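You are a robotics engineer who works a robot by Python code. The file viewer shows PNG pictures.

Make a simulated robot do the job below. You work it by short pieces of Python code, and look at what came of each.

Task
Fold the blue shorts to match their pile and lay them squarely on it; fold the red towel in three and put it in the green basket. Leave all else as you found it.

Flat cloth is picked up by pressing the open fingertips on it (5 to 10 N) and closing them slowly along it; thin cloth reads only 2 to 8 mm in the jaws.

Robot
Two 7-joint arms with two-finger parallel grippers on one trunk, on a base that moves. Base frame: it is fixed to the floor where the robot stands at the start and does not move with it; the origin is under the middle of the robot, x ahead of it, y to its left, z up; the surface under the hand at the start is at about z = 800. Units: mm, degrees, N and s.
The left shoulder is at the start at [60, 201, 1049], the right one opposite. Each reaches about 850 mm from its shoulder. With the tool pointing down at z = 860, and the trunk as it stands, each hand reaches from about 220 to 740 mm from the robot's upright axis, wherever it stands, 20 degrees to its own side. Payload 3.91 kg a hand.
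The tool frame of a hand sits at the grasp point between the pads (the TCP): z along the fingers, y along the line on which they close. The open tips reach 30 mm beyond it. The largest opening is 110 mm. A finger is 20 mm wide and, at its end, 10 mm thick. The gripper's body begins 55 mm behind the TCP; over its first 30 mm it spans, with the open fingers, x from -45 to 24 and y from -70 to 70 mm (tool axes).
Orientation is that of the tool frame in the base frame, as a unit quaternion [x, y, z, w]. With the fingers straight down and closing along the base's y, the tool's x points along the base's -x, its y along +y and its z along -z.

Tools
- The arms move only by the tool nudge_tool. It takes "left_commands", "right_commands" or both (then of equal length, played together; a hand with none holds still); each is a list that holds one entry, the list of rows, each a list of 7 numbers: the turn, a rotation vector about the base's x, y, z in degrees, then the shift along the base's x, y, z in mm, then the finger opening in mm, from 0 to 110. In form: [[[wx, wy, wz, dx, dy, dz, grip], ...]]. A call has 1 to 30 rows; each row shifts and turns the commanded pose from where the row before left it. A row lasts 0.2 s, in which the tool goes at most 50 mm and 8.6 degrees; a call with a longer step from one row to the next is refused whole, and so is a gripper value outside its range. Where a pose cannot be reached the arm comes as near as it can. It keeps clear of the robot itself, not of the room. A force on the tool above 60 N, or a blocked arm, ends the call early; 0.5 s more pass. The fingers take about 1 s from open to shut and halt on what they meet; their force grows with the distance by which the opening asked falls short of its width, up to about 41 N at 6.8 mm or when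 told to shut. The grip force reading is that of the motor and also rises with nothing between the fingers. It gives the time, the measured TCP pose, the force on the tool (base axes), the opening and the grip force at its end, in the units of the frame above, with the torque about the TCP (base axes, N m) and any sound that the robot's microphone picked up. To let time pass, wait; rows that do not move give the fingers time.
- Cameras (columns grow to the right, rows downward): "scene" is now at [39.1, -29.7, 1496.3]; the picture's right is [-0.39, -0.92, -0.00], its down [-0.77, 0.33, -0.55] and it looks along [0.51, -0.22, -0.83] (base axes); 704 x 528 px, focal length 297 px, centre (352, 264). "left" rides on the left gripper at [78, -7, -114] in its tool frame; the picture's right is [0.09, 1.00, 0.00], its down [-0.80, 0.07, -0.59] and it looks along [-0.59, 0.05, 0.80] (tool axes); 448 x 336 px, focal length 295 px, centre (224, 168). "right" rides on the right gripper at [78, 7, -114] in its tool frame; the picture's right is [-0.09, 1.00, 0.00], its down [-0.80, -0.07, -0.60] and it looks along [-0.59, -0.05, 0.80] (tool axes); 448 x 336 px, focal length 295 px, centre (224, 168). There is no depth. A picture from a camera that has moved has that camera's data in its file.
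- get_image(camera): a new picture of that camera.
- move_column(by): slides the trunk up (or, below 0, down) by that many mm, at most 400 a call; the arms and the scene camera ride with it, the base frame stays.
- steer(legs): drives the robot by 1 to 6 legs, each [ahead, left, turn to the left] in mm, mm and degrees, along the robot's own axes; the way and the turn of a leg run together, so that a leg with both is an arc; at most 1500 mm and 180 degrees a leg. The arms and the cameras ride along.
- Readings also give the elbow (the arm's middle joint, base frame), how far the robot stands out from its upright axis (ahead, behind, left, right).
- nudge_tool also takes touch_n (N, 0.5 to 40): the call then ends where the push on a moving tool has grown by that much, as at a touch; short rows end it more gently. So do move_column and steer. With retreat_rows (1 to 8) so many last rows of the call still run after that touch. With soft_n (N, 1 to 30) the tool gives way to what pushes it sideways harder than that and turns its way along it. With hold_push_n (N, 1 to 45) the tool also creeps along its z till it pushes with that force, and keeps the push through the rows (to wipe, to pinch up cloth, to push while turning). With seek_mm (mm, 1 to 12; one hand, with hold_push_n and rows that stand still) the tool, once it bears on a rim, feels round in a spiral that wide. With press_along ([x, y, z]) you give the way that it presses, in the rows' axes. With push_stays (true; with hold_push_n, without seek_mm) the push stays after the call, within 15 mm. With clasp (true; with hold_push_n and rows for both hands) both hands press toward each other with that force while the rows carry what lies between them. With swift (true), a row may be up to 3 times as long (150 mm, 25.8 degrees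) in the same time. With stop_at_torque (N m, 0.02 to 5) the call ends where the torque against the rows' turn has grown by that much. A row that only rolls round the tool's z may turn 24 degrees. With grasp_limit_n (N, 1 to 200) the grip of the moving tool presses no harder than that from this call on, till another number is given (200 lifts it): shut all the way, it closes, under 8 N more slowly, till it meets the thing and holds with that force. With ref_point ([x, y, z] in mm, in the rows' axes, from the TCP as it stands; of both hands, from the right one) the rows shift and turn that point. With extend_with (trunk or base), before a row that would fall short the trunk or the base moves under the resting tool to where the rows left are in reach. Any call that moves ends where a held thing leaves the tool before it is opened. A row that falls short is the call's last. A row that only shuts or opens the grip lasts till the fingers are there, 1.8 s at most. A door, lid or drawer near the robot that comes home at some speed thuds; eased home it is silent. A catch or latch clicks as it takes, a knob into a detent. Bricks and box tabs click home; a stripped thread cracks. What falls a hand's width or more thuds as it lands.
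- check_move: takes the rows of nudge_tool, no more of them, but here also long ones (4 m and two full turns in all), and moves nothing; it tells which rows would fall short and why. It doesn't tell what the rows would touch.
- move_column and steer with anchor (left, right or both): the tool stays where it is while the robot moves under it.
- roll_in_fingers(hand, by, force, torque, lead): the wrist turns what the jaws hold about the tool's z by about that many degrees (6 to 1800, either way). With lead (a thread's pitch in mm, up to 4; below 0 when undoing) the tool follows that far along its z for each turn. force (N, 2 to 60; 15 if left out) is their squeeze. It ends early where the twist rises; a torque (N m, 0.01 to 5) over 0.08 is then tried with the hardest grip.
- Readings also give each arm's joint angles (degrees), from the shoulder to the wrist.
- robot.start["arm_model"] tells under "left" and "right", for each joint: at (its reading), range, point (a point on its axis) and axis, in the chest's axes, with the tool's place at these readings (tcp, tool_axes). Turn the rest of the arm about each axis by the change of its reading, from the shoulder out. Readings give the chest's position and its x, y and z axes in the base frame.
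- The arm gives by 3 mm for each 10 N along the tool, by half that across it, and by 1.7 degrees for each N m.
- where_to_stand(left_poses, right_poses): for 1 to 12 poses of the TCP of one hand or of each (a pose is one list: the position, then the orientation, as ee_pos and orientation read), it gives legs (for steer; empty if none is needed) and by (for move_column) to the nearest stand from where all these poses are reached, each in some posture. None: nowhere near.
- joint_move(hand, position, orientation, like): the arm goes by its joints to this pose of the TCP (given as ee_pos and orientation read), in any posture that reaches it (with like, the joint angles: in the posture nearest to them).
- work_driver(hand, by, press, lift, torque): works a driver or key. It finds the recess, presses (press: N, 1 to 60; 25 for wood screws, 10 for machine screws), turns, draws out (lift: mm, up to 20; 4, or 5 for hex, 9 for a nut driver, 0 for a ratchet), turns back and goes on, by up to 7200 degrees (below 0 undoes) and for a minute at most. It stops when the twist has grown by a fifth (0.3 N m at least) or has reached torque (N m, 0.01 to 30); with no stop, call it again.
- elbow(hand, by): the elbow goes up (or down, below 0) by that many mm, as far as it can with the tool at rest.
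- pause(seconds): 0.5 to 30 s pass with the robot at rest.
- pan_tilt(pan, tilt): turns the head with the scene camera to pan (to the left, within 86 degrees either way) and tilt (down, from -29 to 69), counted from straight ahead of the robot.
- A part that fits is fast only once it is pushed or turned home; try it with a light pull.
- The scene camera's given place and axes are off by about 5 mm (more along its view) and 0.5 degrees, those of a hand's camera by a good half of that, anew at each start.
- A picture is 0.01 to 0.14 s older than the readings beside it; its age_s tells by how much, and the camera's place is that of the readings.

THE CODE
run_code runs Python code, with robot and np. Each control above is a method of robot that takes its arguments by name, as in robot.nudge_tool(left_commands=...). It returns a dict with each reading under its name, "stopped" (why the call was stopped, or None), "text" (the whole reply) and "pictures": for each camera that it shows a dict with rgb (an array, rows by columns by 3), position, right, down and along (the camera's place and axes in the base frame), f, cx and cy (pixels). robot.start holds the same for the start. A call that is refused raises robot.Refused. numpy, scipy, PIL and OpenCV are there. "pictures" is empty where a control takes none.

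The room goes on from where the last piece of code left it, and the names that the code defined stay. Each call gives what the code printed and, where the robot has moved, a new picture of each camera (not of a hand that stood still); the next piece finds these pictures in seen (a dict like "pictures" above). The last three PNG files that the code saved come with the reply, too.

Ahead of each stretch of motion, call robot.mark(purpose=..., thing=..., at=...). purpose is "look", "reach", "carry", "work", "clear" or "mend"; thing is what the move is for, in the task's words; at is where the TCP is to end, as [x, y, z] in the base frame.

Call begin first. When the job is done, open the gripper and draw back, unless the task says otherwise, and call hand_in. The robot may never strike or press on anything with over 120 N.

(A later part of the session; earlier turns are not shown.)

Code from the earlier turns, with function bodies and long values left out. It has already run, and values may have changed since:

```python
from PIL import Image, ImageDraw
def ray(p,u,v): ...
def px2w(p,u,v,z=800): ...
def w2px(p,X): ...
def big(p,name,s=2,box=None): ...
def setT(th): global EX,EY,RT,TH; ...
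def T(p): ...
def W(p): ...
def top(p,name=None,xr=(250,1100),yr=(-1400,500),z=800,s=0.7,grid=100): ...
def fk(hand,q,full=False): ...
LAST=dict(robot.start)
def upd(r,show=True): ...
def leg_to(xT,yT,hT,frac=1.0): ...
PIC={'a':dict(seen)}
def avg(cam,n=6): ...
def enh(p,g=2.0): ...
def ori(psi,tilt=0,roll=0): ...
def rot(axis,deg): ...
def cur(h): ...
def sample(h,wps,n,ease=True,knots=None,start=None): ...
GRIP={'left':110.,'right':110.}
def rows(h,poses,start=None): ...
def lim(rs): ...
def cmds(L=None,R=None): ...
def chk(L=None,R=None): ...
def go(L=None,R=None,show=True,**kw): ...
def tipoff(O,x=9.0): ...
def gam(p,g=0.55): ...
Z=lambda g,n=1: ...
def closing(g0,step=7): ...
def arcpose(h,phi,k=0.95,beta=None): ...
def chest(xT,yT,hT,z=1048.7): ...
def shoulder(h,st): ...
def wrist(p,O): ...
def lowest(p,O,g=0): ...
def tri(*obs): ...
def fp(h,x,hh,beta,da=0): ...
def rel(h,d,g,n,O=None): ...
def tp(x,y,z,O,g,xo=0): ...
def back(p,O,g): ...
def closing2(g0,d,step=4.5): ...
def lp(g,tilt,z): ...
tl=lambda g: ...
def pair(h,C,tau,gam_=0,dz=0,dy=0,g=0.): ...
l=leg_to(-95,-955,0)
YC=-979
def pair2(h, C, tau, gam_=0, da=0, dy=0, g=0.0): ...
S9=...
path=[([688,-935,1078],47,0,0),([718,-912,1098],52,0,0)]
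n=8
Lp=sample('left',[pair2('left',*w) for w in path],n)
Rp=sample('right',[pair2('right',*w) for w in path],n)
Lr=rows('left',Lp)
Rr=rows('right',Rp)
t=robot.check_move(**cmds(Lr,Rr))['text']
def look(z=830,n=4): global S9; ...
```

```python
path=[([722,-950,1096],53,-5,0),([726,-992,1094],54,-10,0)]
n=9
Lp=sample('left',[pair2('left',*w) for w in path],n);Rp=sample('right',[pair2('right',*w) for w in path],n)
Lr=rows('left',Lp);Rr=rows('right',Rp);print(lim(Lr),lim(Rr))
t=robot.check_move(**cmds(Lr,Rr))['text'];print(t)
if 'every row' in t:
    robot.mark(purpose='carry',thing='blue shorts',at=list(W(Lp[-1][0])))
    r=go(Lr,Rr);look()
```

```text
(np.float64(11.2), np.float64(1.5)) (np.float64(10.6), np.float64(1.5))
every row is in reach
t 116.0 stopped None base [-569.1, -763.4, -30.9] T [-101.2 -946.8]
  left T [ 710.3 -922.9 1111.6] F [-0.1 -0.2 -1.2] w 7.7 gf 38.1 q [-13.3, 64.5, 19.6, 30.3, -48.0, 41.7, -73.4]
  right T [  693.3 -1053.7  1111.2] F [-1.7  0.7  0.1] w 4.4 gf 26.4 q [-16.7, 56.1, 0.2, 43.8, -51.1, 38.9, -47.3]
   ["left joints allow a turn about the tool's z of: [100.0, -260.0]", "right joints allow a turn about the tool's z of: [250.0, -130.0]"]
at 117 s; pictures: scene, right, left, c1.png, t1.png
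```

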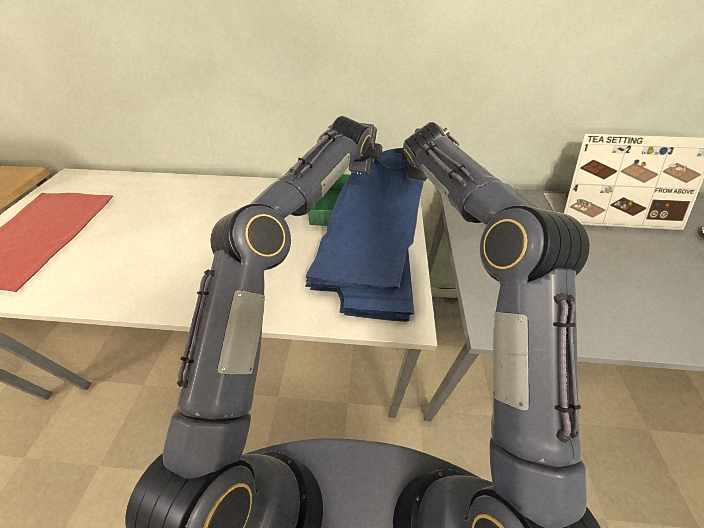

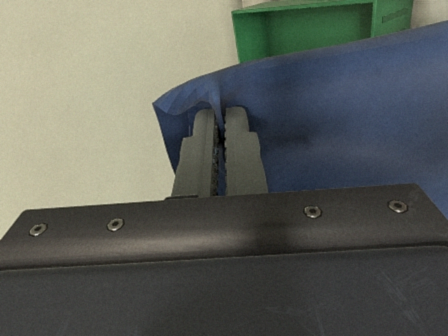

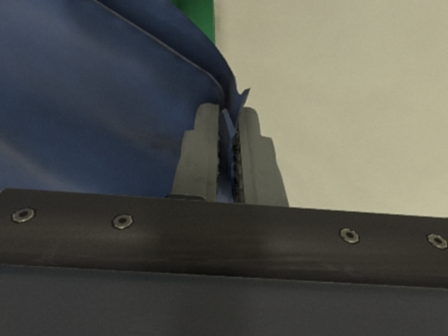

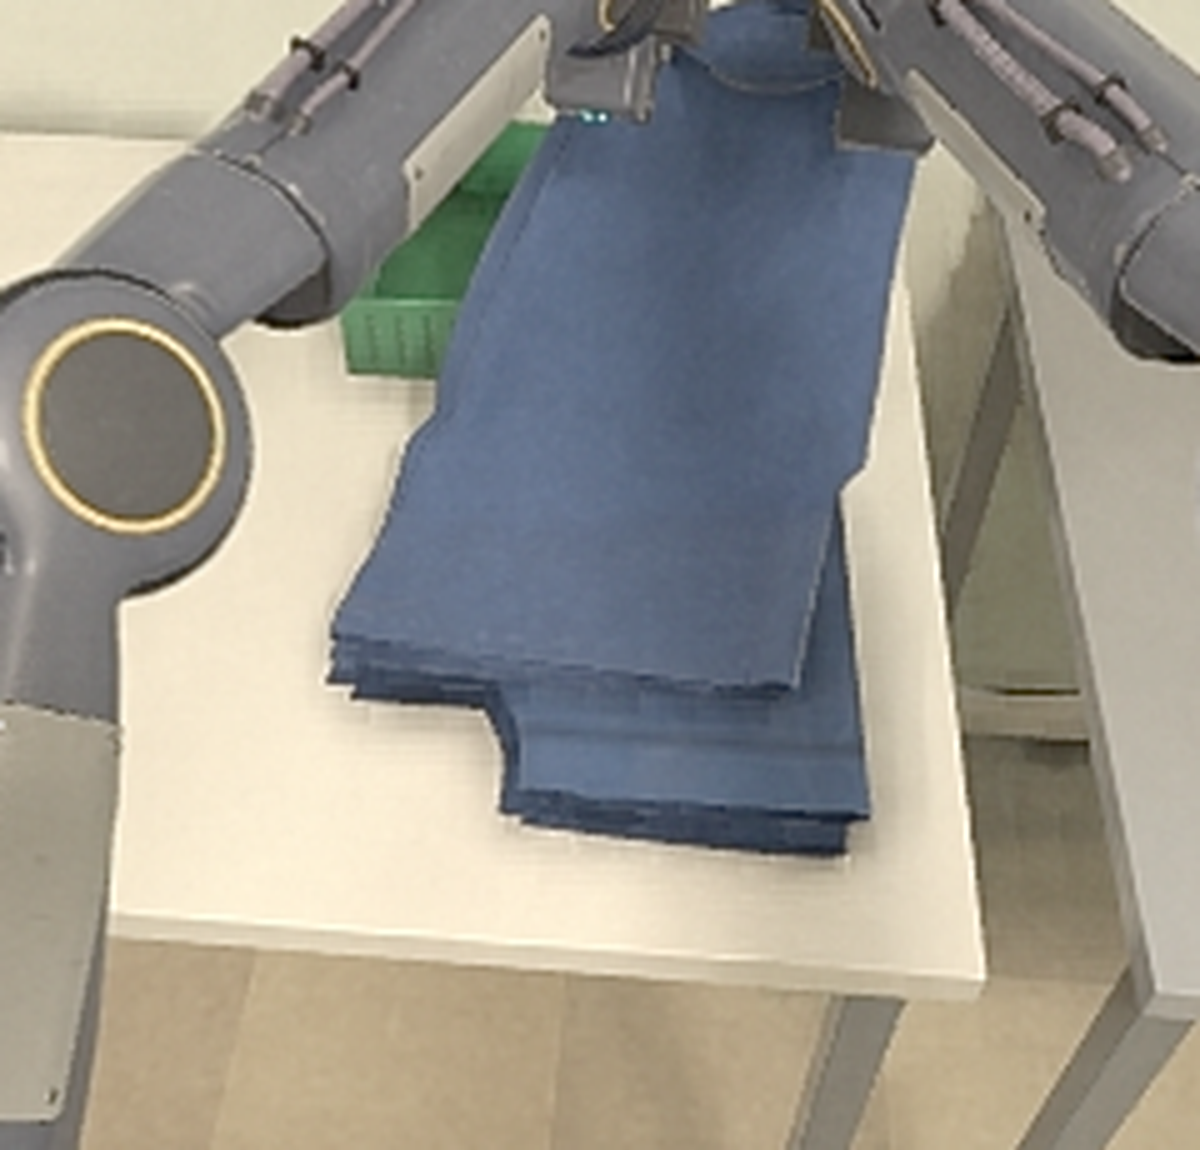

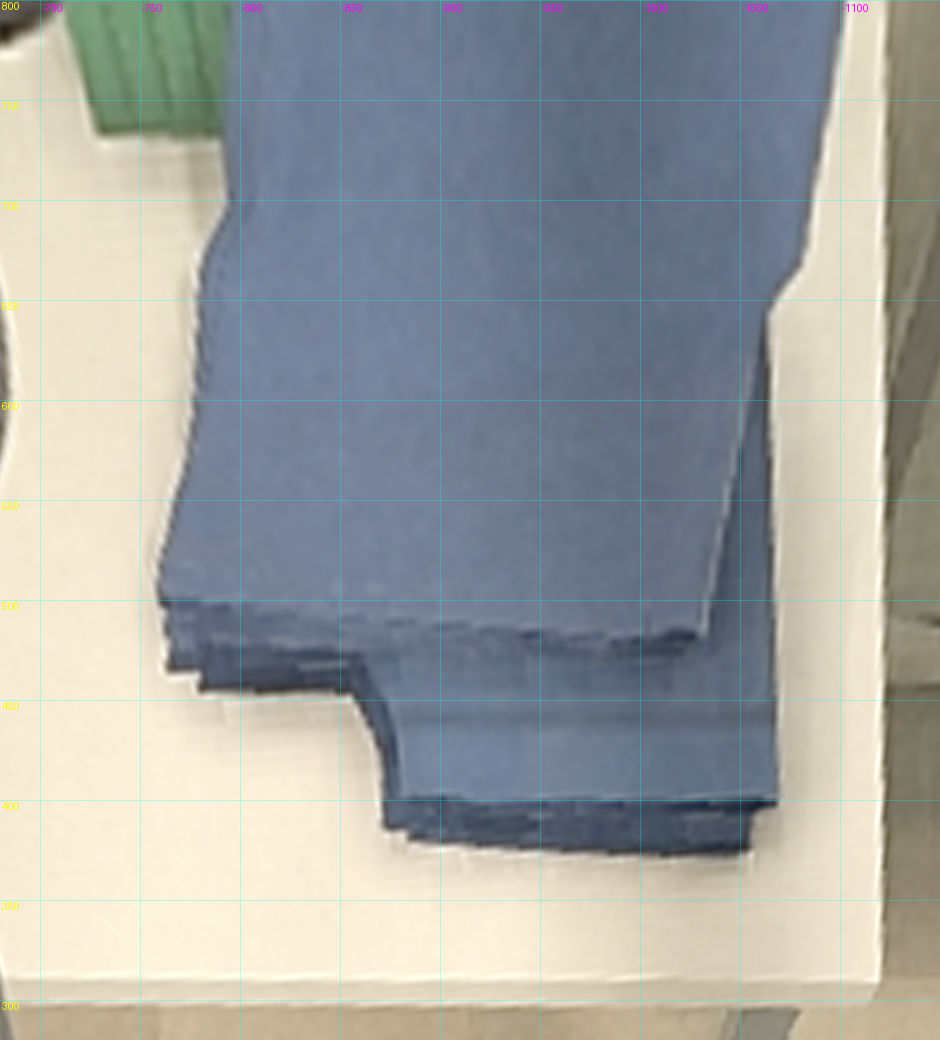

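```python
path=[([700,-978,1064],54,-2,2),([650,-977,1046],56,0,7),([556,-977,962],62,0,7),([500,-977,906],67,0,7)]
def pair3(h,C,tau,gam_=0,da=0,lay=0):
    p,O,g=pair(h,C,tau,gam_,da*(1-lay));s=1 if h=='left' else -1
    return (p+np.array([s*da*lay/2,0,0]),O,g)
lays=[0,0.1,0.6,0.9]
n=17
Lp=sample('left',[pair3('left',*w,l) for w,l in zip(path,lays)],n);Rp=sample('right',[pair3('right',*w,l) for w,l in zip(path,lays)],n)
Lr=rows('left',Lp);Rr=rows('right',Rp);print(lim(Lr),lim(Rr))
t=robot.check_move(**cmds(Lr,Rr))['text'];print(t)
if 'every row' in t:
    robot.mark(purpose='work',thing='blue shorts',at=list(W(Lp[-1][0])))
    r=go(Lr,Rr);look(845)
```

```text
(np.float64(22.1), np.float64(3.4)) (np.float64(22.9), np.float64(4.0))
every row is in reach
t 121.2 stopped None base [-569.1, -763.4, -30.9] T [-101.2 -946.8]
  left T [ 474.5 -909.6  917.7] F [-0.3 -0.1 -0.5] w 7.7 gf 37.7 q [-18.6, 53.0, 3.3, 112.9, -149.6, 56.1, 59.4]
  right T [  468.5 -1044.    917.8] F [-1.4  0.4  0.6] w 4.4 gf 26.2 q [-64.9, 86.0, -70.9, 118.3, -9.3, -46.7, -23.8]
   ["left joints allow a turn about the tool's z of: [0.0, -170.0]", "right joints allow a turn about the tool's z of: [360.0, 0.0]"]
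at 122 s; pictures: scene, right, left, c1.png, t1.png
```

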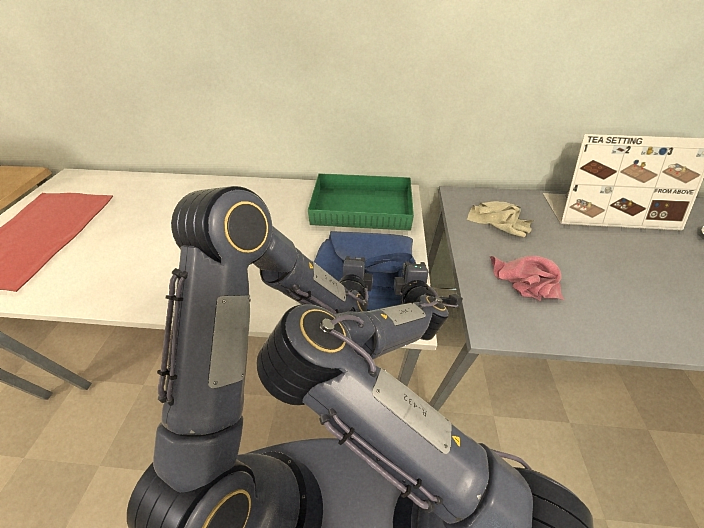

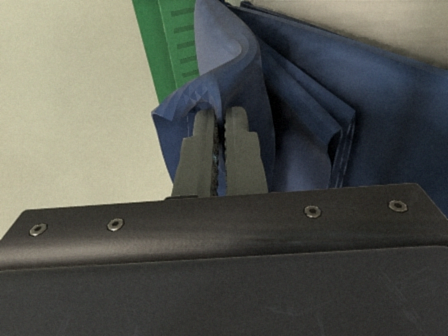

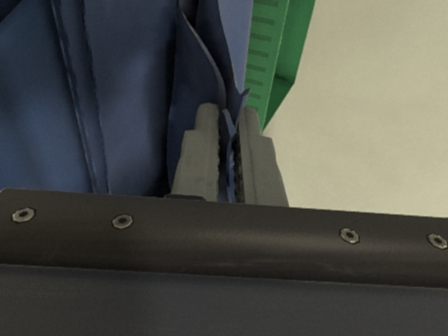

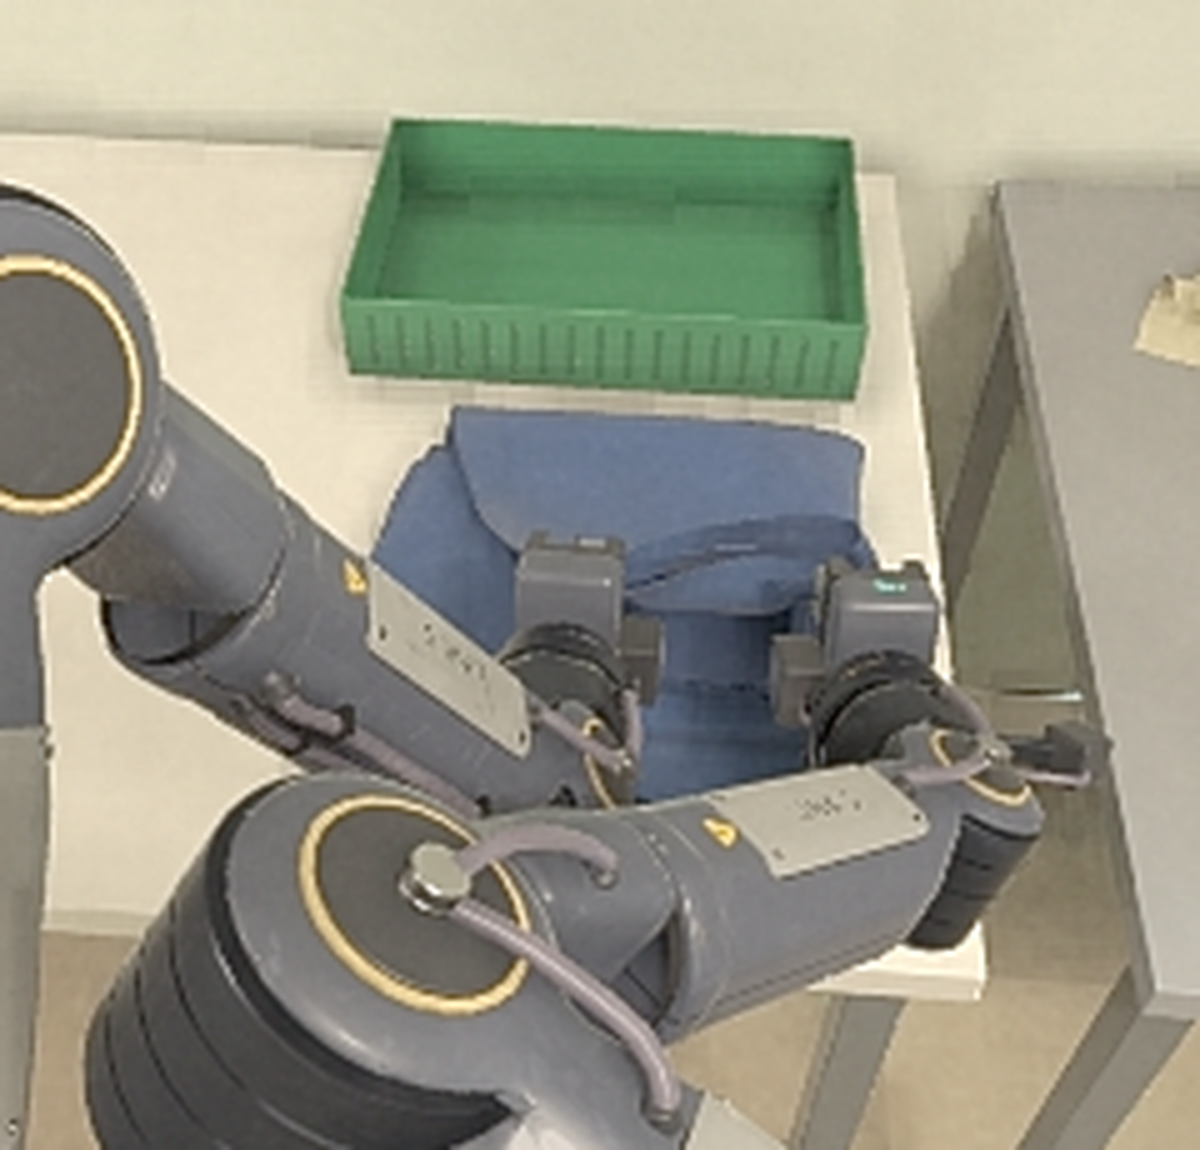

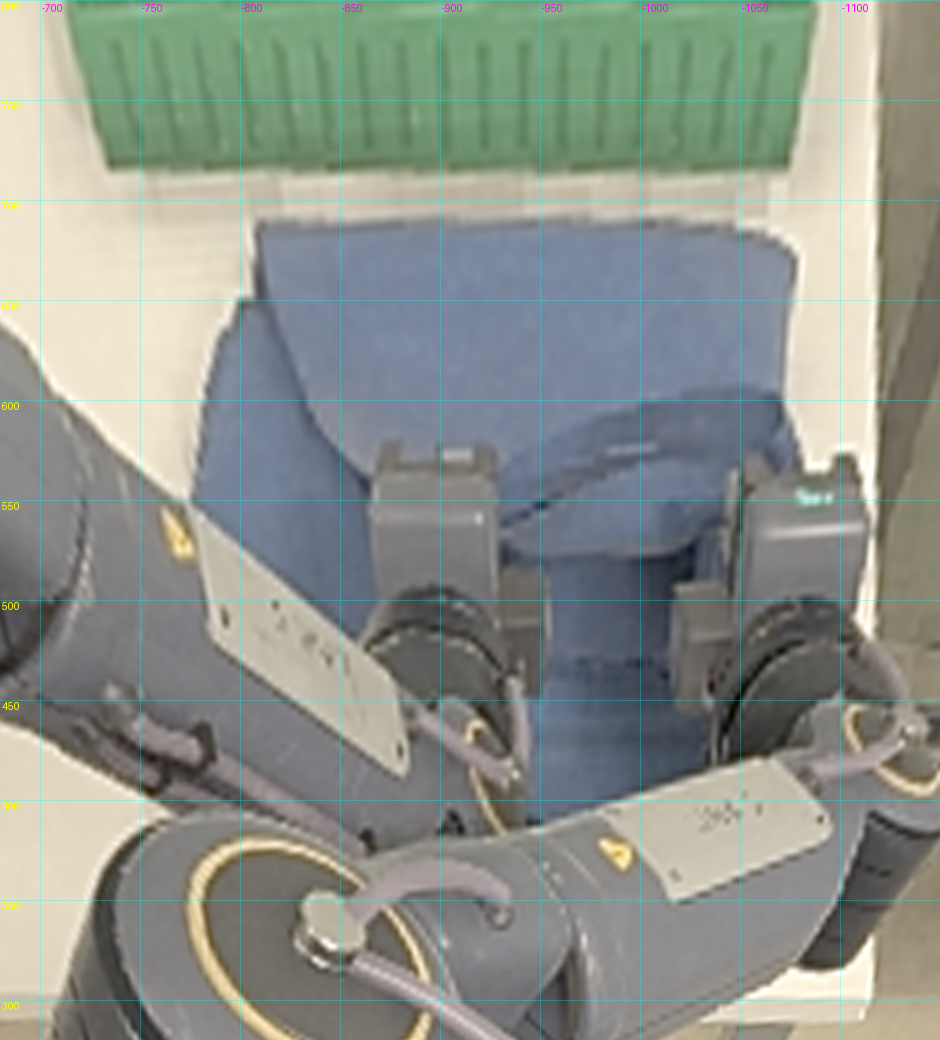

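```python
L10=avg('left');R10=avg('right')
big(gam(L10,0.45),'c1.png',s=3,box=(0,0,448,210));big(gam(R10,0.45),'c2.png',s=3,box=(0,0,448,210))
def armpts(h):
    P,O,pts,axs=fk(h,LAST[h+'_joint angles'],True);Rc=np.array(LAST['chest axes']).T
    return np.array([T(np.array(LAST['chest position'])+Rc@p) for p in list(pts[[1,3,5]])+[P]])
for h in ('left','right'): print(h,armpts(h),T(LAST[h+'_elbow']))
for z in (850,865,880): print(z,T(px2w(S9,331,231.6,z)),T(px2w(S9,412.5,239,z)))
```

```text
left [[ -36.6 -742.8 1048.8]
 [ 219.4 -755.3 1269.2]
 [ 284.7 -897.1  999.2]
 [ 473.  -909.1  918.9]] [ 218.8 -757.  1270. ]
right [[  -39.3 -1145.5  1049.4]
 [  105.7  -867.5  1175.7]
 [  279.4 -1058.3  1000.2]
 [  467.2 -1042.9   919.4]] [ 105.3 -869.5 1176. ]
850 [ 681.8 -810.2  850. ] [  667.6 -1076.3   850. ]
865 [ 665.2 -813.1  865. ] [  651.4 -1073.2   865. ]
880 [ 648.7 -816.   880. ] [  635.1 -1070.    880. ]
at 125 s; pictures: c1.png, c2.png
```

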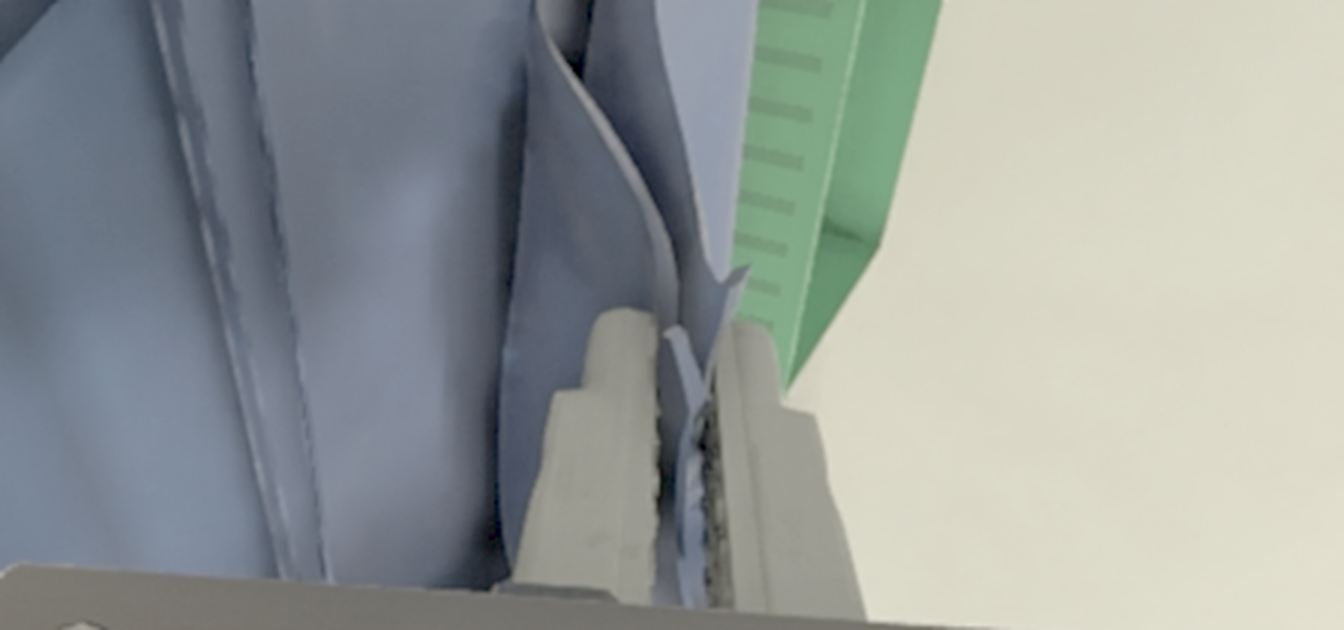

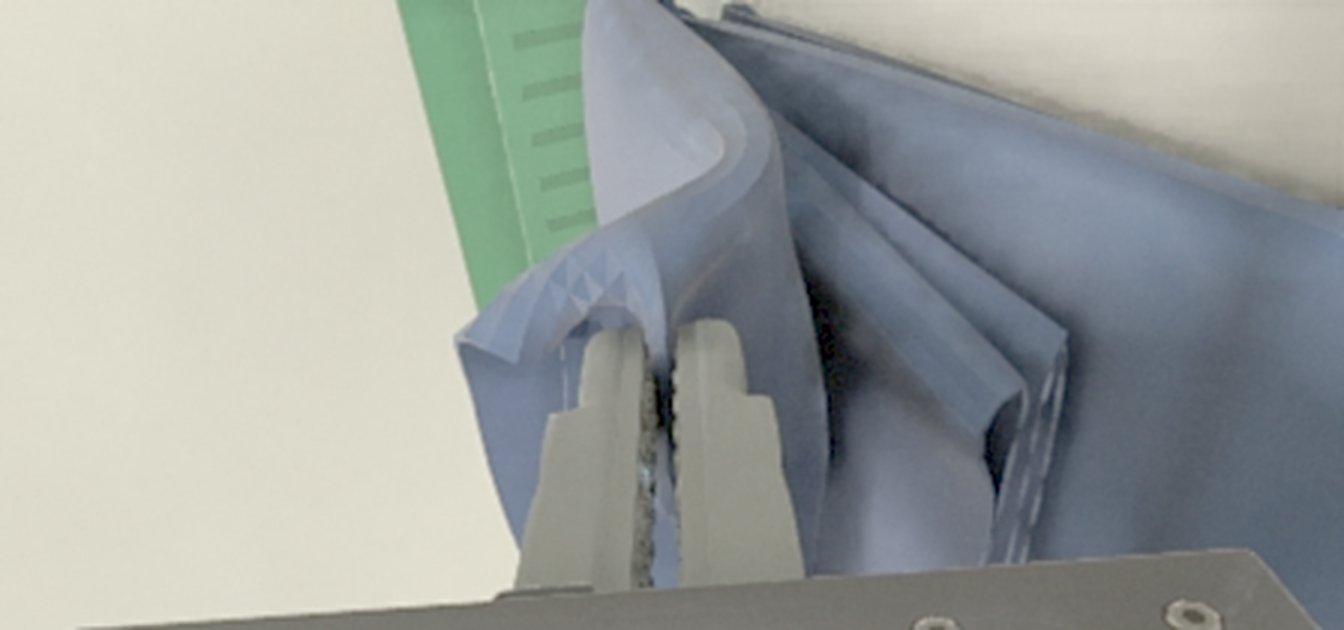

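```python
robot.mark(purpose='work',thing='blue shorts',at=list(W([440,-910,886])))
r=upd(robot.elbow(hand='right',by=110));print(T(LAST['right_elbow']))
n=4
w=([464,-977,874],66,0,7,1.0)
Lp=sample('left',[pair3('left',*w)],n);Rp=sample('right',[pair3('right',*w)],n)
Lr=rows('left',Lp);Rr=rows('right',Rp);print(lim(Lr),lim(Rr),lowest(*Lp[-1][:2],36))
t=robot.check_move(**cmds(Lr,Rr))['text'];print(t)
if 'every row' in t:
    r=go(Lr,Rr);print(T(LAST['right_elbow']));look(845)
```

```text
t 126.8 stopped None base [-569.1, -763.4, -30.9] T [-101.2 -946.8]
  left T [ 474.7 -910.3  917.5] F [ 0.   0.1 -0.6] w 7.7 gf 37.8 q [-18.7, 53.3, 3.2, 112.8, -149.7, 56.5, 59.5]
  right T [  468.6 -1043.7   918. ] F [-1.6  0.3  0.7] w 4.4 gf 26.2 q [-47.3, 60.0, -43.2, 118.3, 7.1, -46.4, -71.3]
[  159.1 -1003.8  1282. ]
(np.float64(13.7), np.float64(0.3)) (np.float64(14.0), np.float64(0.3)) {'cam': 931, 'body': 844, 'tips': 848}
every row is in reach
t 128.1 stopped None base [-569.1, -763.4, -30.9] T [-101.2 -946.8]
  left T [ 440.7 -910.4  886.2] F [-0.3 -0.2 -0.7] w 7.7 gf 37.6 q [-18.7, 57.3, 3.9, 117.5, -150.8, 63.8, 63.6]
  right T [  433.5 -1044.1   886.2] F [-1.5  0.3  0.3] w 4.4 gf 26.4 q [-47.8, 64.4, -41.3, 123.5, 9.9, -53.3, -70.3]
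   ["left joints allow a turn about the tool's z of: [70.0, -150.0]", "right joints allow a turn about the tool's z of: [360.0, -70.0]"]
[ 166.4 -986.7 1264. ]
at 128 s; pictures: scene, right, left, c1.png, t1.png
```

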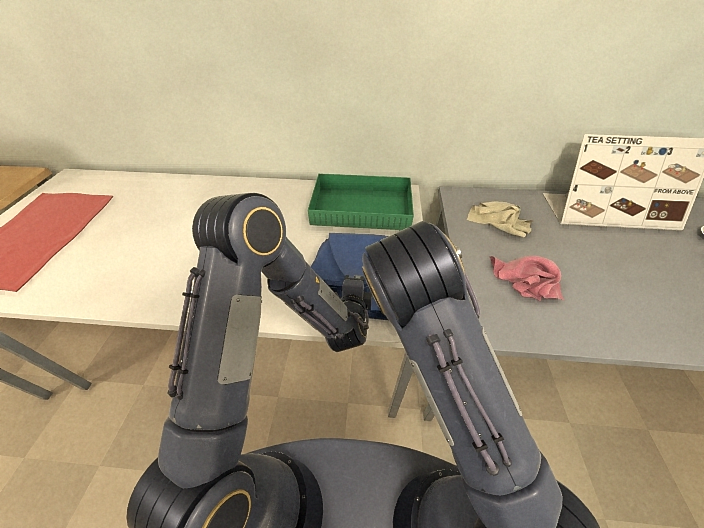

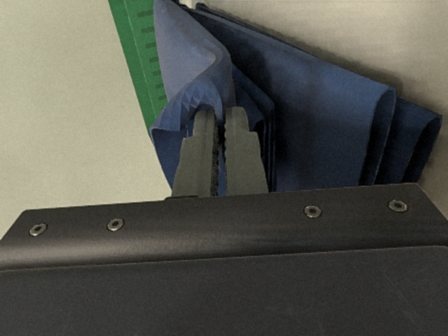

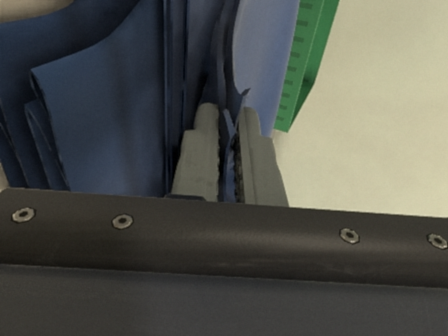

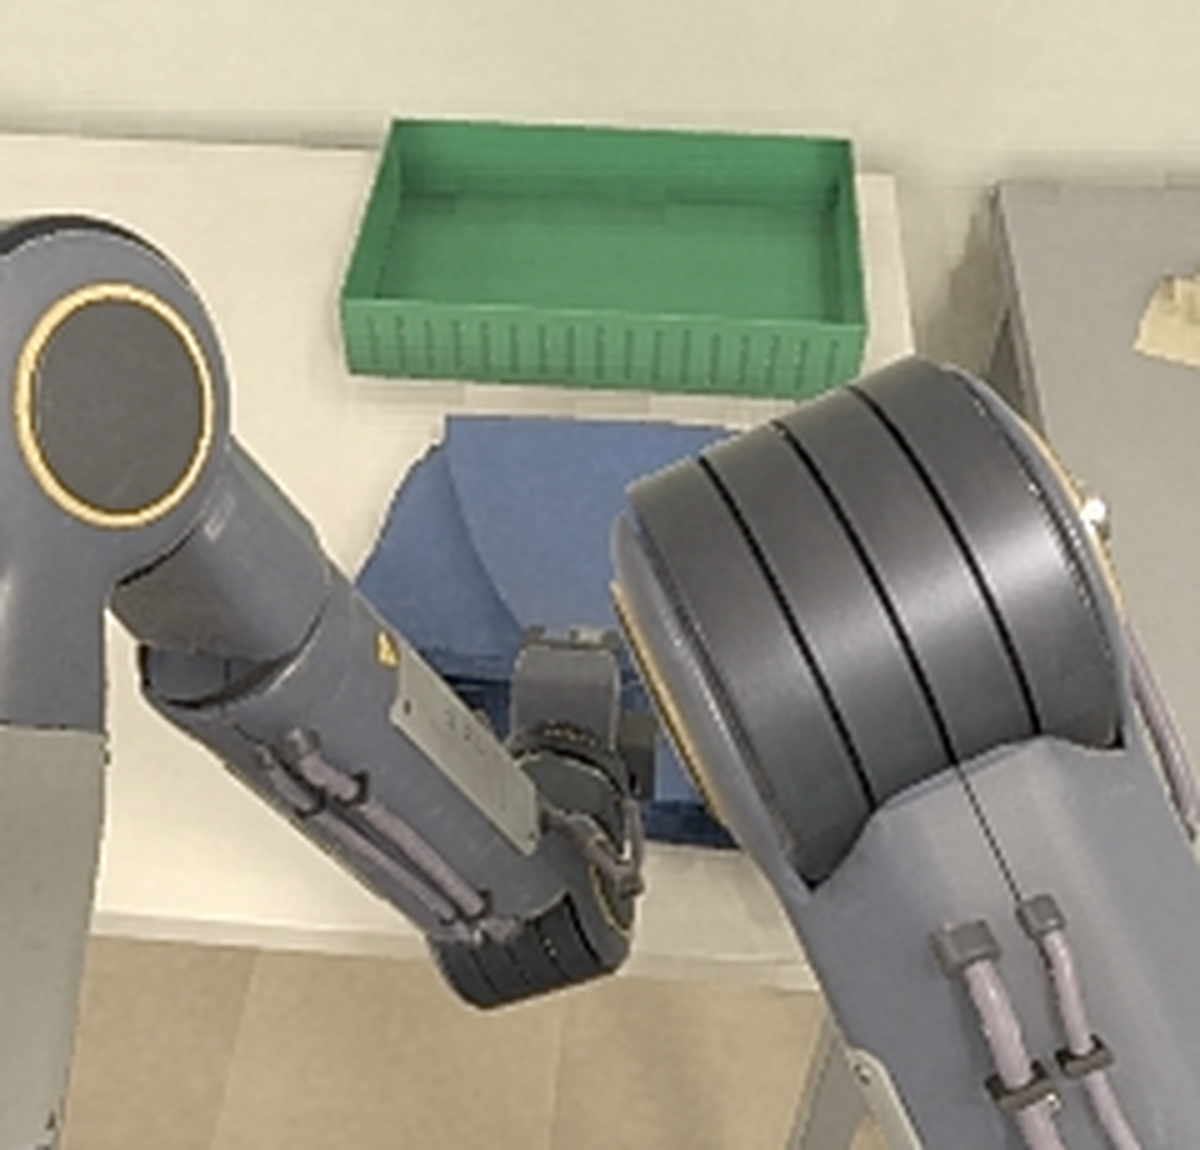

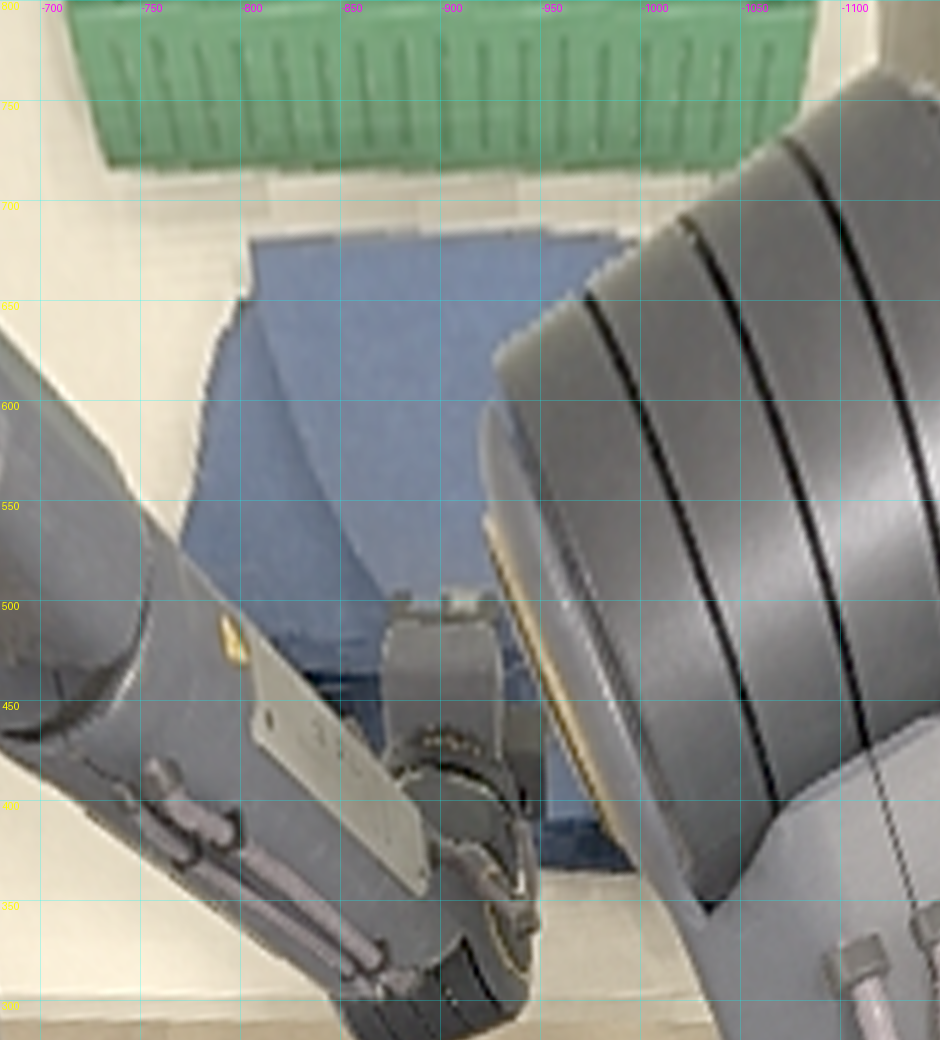

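```python
pl,Ol=cur('left');pr,Or=cur('right')
GRIP['left']=GRIP['right']=34
Lr=Z(34)+rows('left',sample('left',[(pl+[-38,0,2],Ol,34),(pl+[-70,10,35],rot([0,1,0],10)@Ol,34)],7))
Rr=Z(34)+rows('right',sample('right',[(pr+[-38,0,2],Or,34),(pr+[-70,-10,35],rot([0,1,0],10)@Or,34)],7))
t=robot.check_move(**cmds(Lr,Rr))['text'];print(t)
if 'every row' in t:
    robot.mark(purpose='clear',thing='blue shorts',at=list(W(pl+[-70,10,35])))
    r=go(Lr,Rr);print(T(LAST['right_elbow']));look(845)
    L10=avg('left');R10=avg('right');I=Image.fromarray(np.vstack([gam(L10,0.5)['rgb'][:210],gam(R10,0.5)['rgb'][:210]]));I.resize((1120,1050),Image.LANCZOS).save('c2.png')
```

```text
every row is in reach
t 130.8 stopped None base [-569.0, -763.4, -30.9] T [-101.2 -946.7]
  left T [ 370.5 -900.1  921.6] F [-0.3 -0.1 -0.1] w 33.7 gf 0.0 q [-22.2, 42.9, 7.5, 129.6, -136.7, 54.8, 57.7]
  right T [  363.4 -1054.1   921.7] F [-2.  -0.4  0.6] w 34.5 gf 0.1 q [-56.3, 47.9, -45.0, 135.8, 6.4, -39.8, -73.6]
   ["left joints allow a turn about the tool's z of: [190.0, -190.0]", "right joints allow a turn about the tool's z of: [360.0, -120.0]"]
[  100.  -1029.5  1333. ]
at 131 s; pictures: scene, right, left, c1.png, t1.png, c2.png
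```

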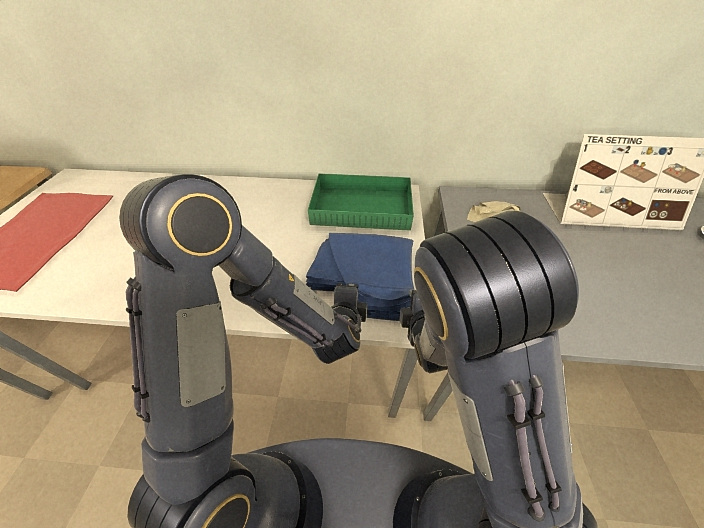

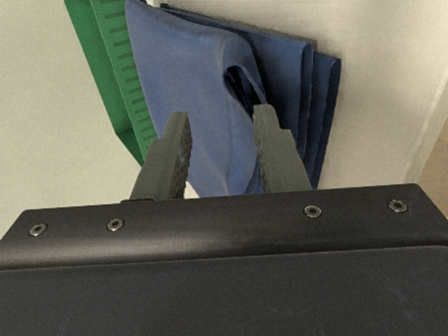

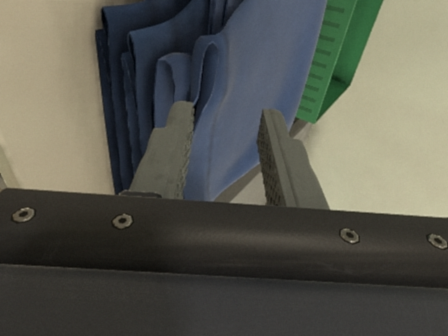

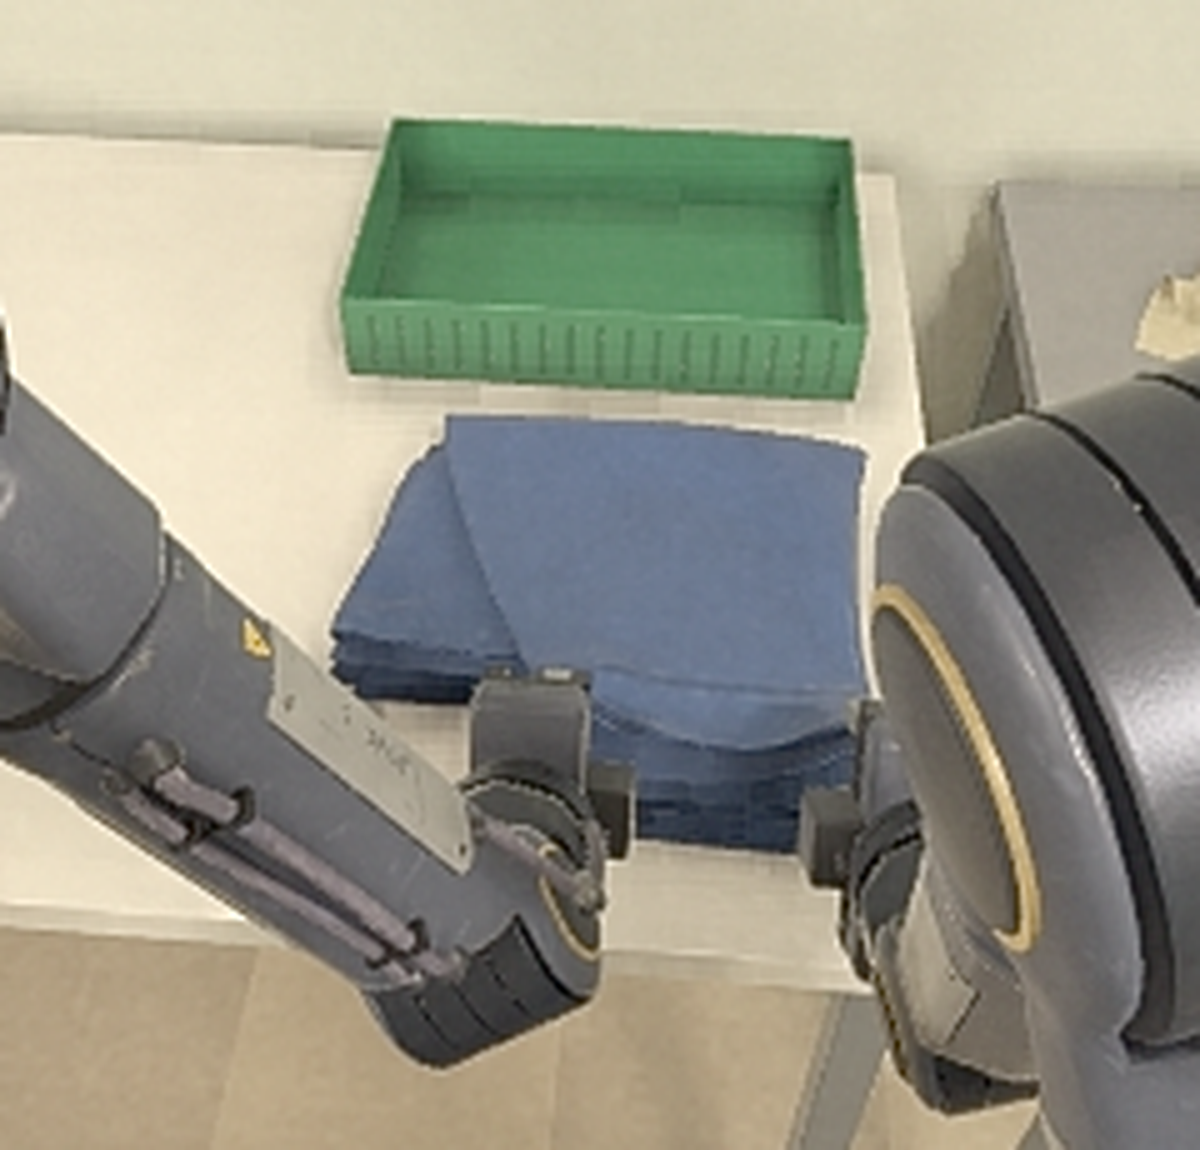

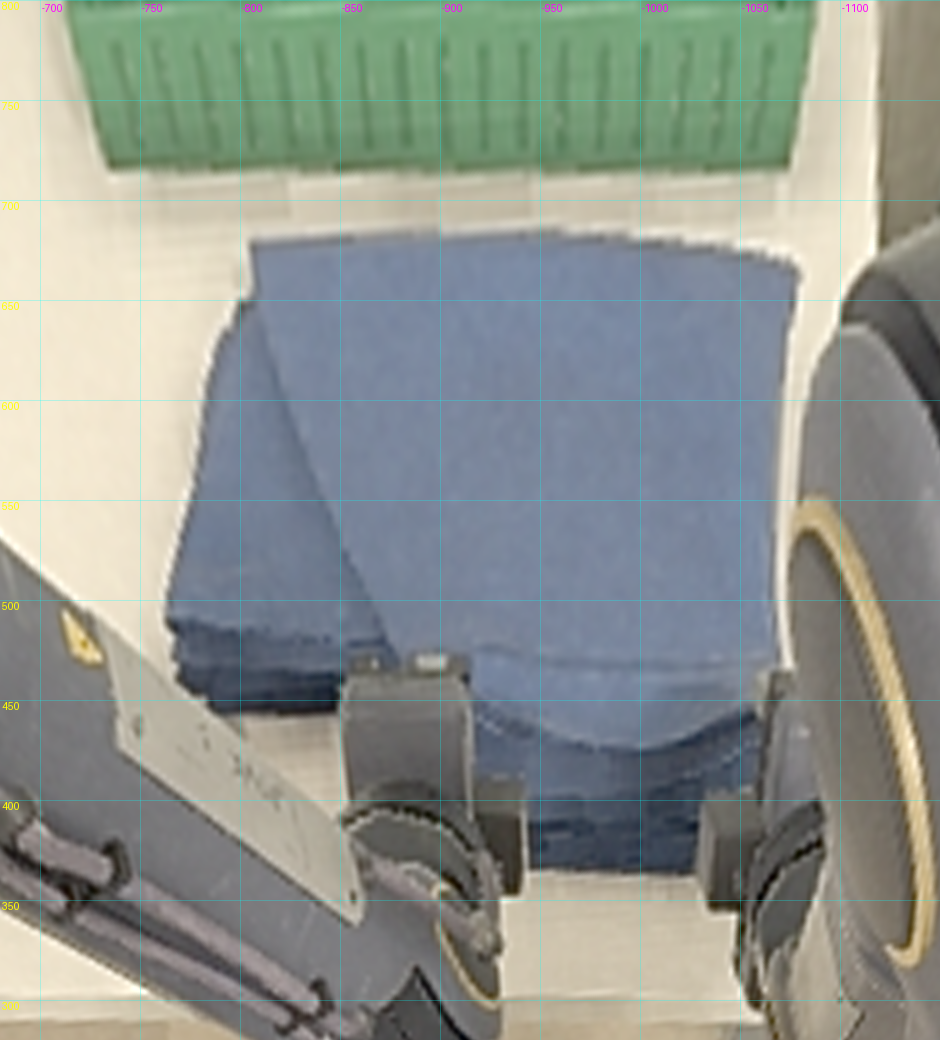

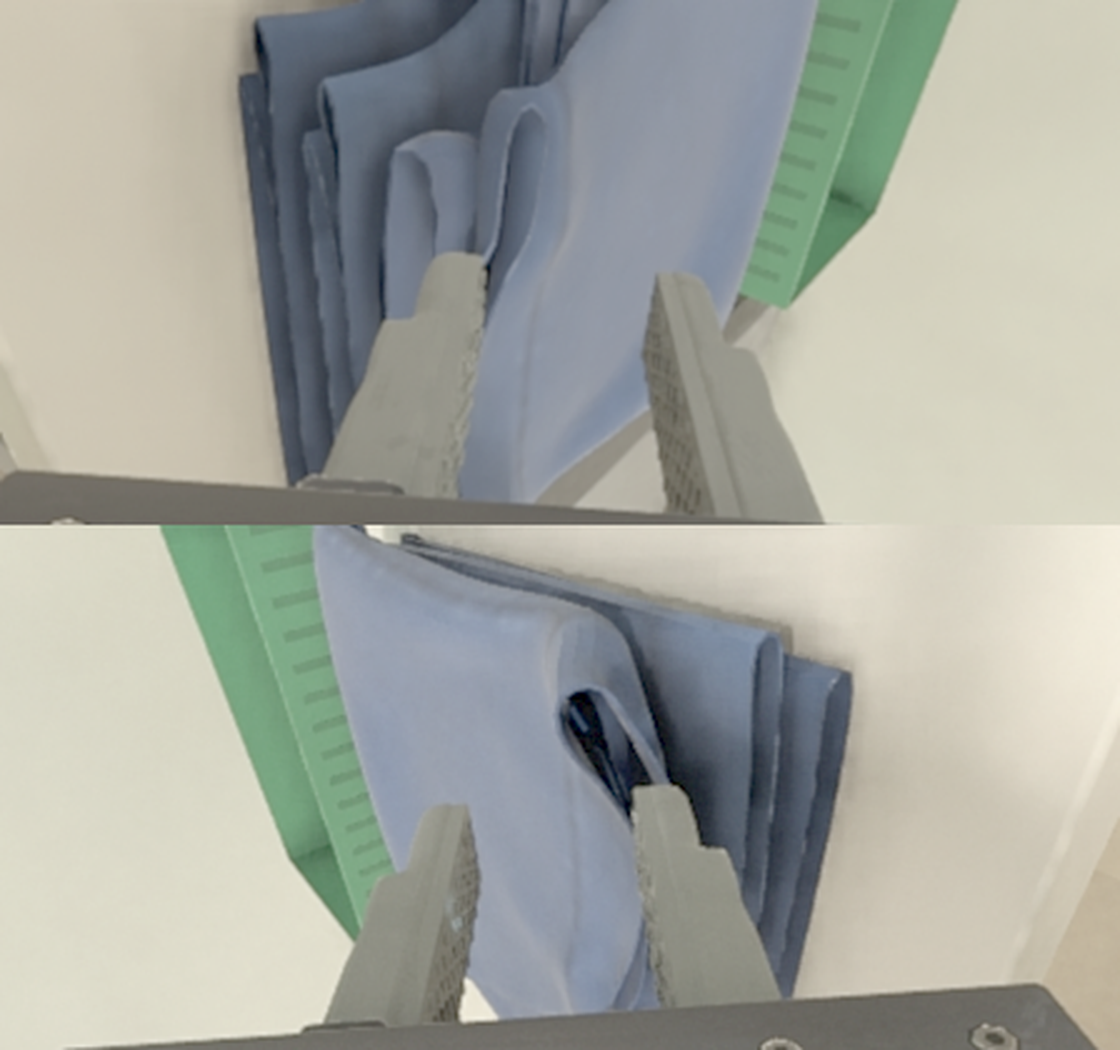

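```python
st=T(list(LAST['robot x, y, heading'][:2])+[0])
pl,Ol=cur('left');pr,Or=cur('right')
n=15
Lp=sample('left',[(st+[400,130,975],rot([0,1,0],-28)@ori(-90,0),42),(st+[185,320,1000],ori(-90,0),50)],n)
Rp=sample('right',[(st+[400,-170,975],rot([0,1,0],-28)@ori(90,0),42),(st+[185,-320,1000],ori(90,0),50)],n)
Lr=rows('left',Lp);Rr=rows('right',Rp);print(lim(Lr),lim(Rr))
t=robot.check_move(**cmds(Lr,Rr))['text'];print(t)
if 'every row' in t:
    robot.mark(purpose='clear',thing='blue shorts',at=list(W(Lp[-1][0])))
    r=go(Lr,Rr);print(LAST['stands out'],T(LAST['left_elbow']),T(LAST['right_elbow']));look(850,6);PIC['shorts_done']=S9
```

```text
(np.float64(37.1), np.float64(6.9)) (np.float64(36.2), np.float64(6.5))
every row is in reach
t 135.1 stopped None base [-569.1, -763.4, -30.9] T [-101.2 -946.8]
  left T [  84.2 -627.2 1000. ] F [-0.4 -0.1 -0.5] w 49.6 gf 0.1 q [-2.2, -30.1, -17.0, 138.9, -30.6, 68.1, -91.6]
  right T [   83.5 -1267.4   999.4] F [ 0.1 -0.   0. ] w 49.5 gf 0.0 q [-97.9, 36.9, -146.5, 138.4, 8.4, 57.4, -145.6]
   ["left joints allow a turn about the tool's z of: [130.0, -360.0]", "right joints allow a turn about the tool's z of: [360.0, -20.0]"]
[290.0, 290.0, 420.0, 420.0] [-206.6 -636.8 1321. ] [  -67.6 -1050.7  1371. ]
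at 135 s; pictures: scene, right, left, c1.png, t1.png
```

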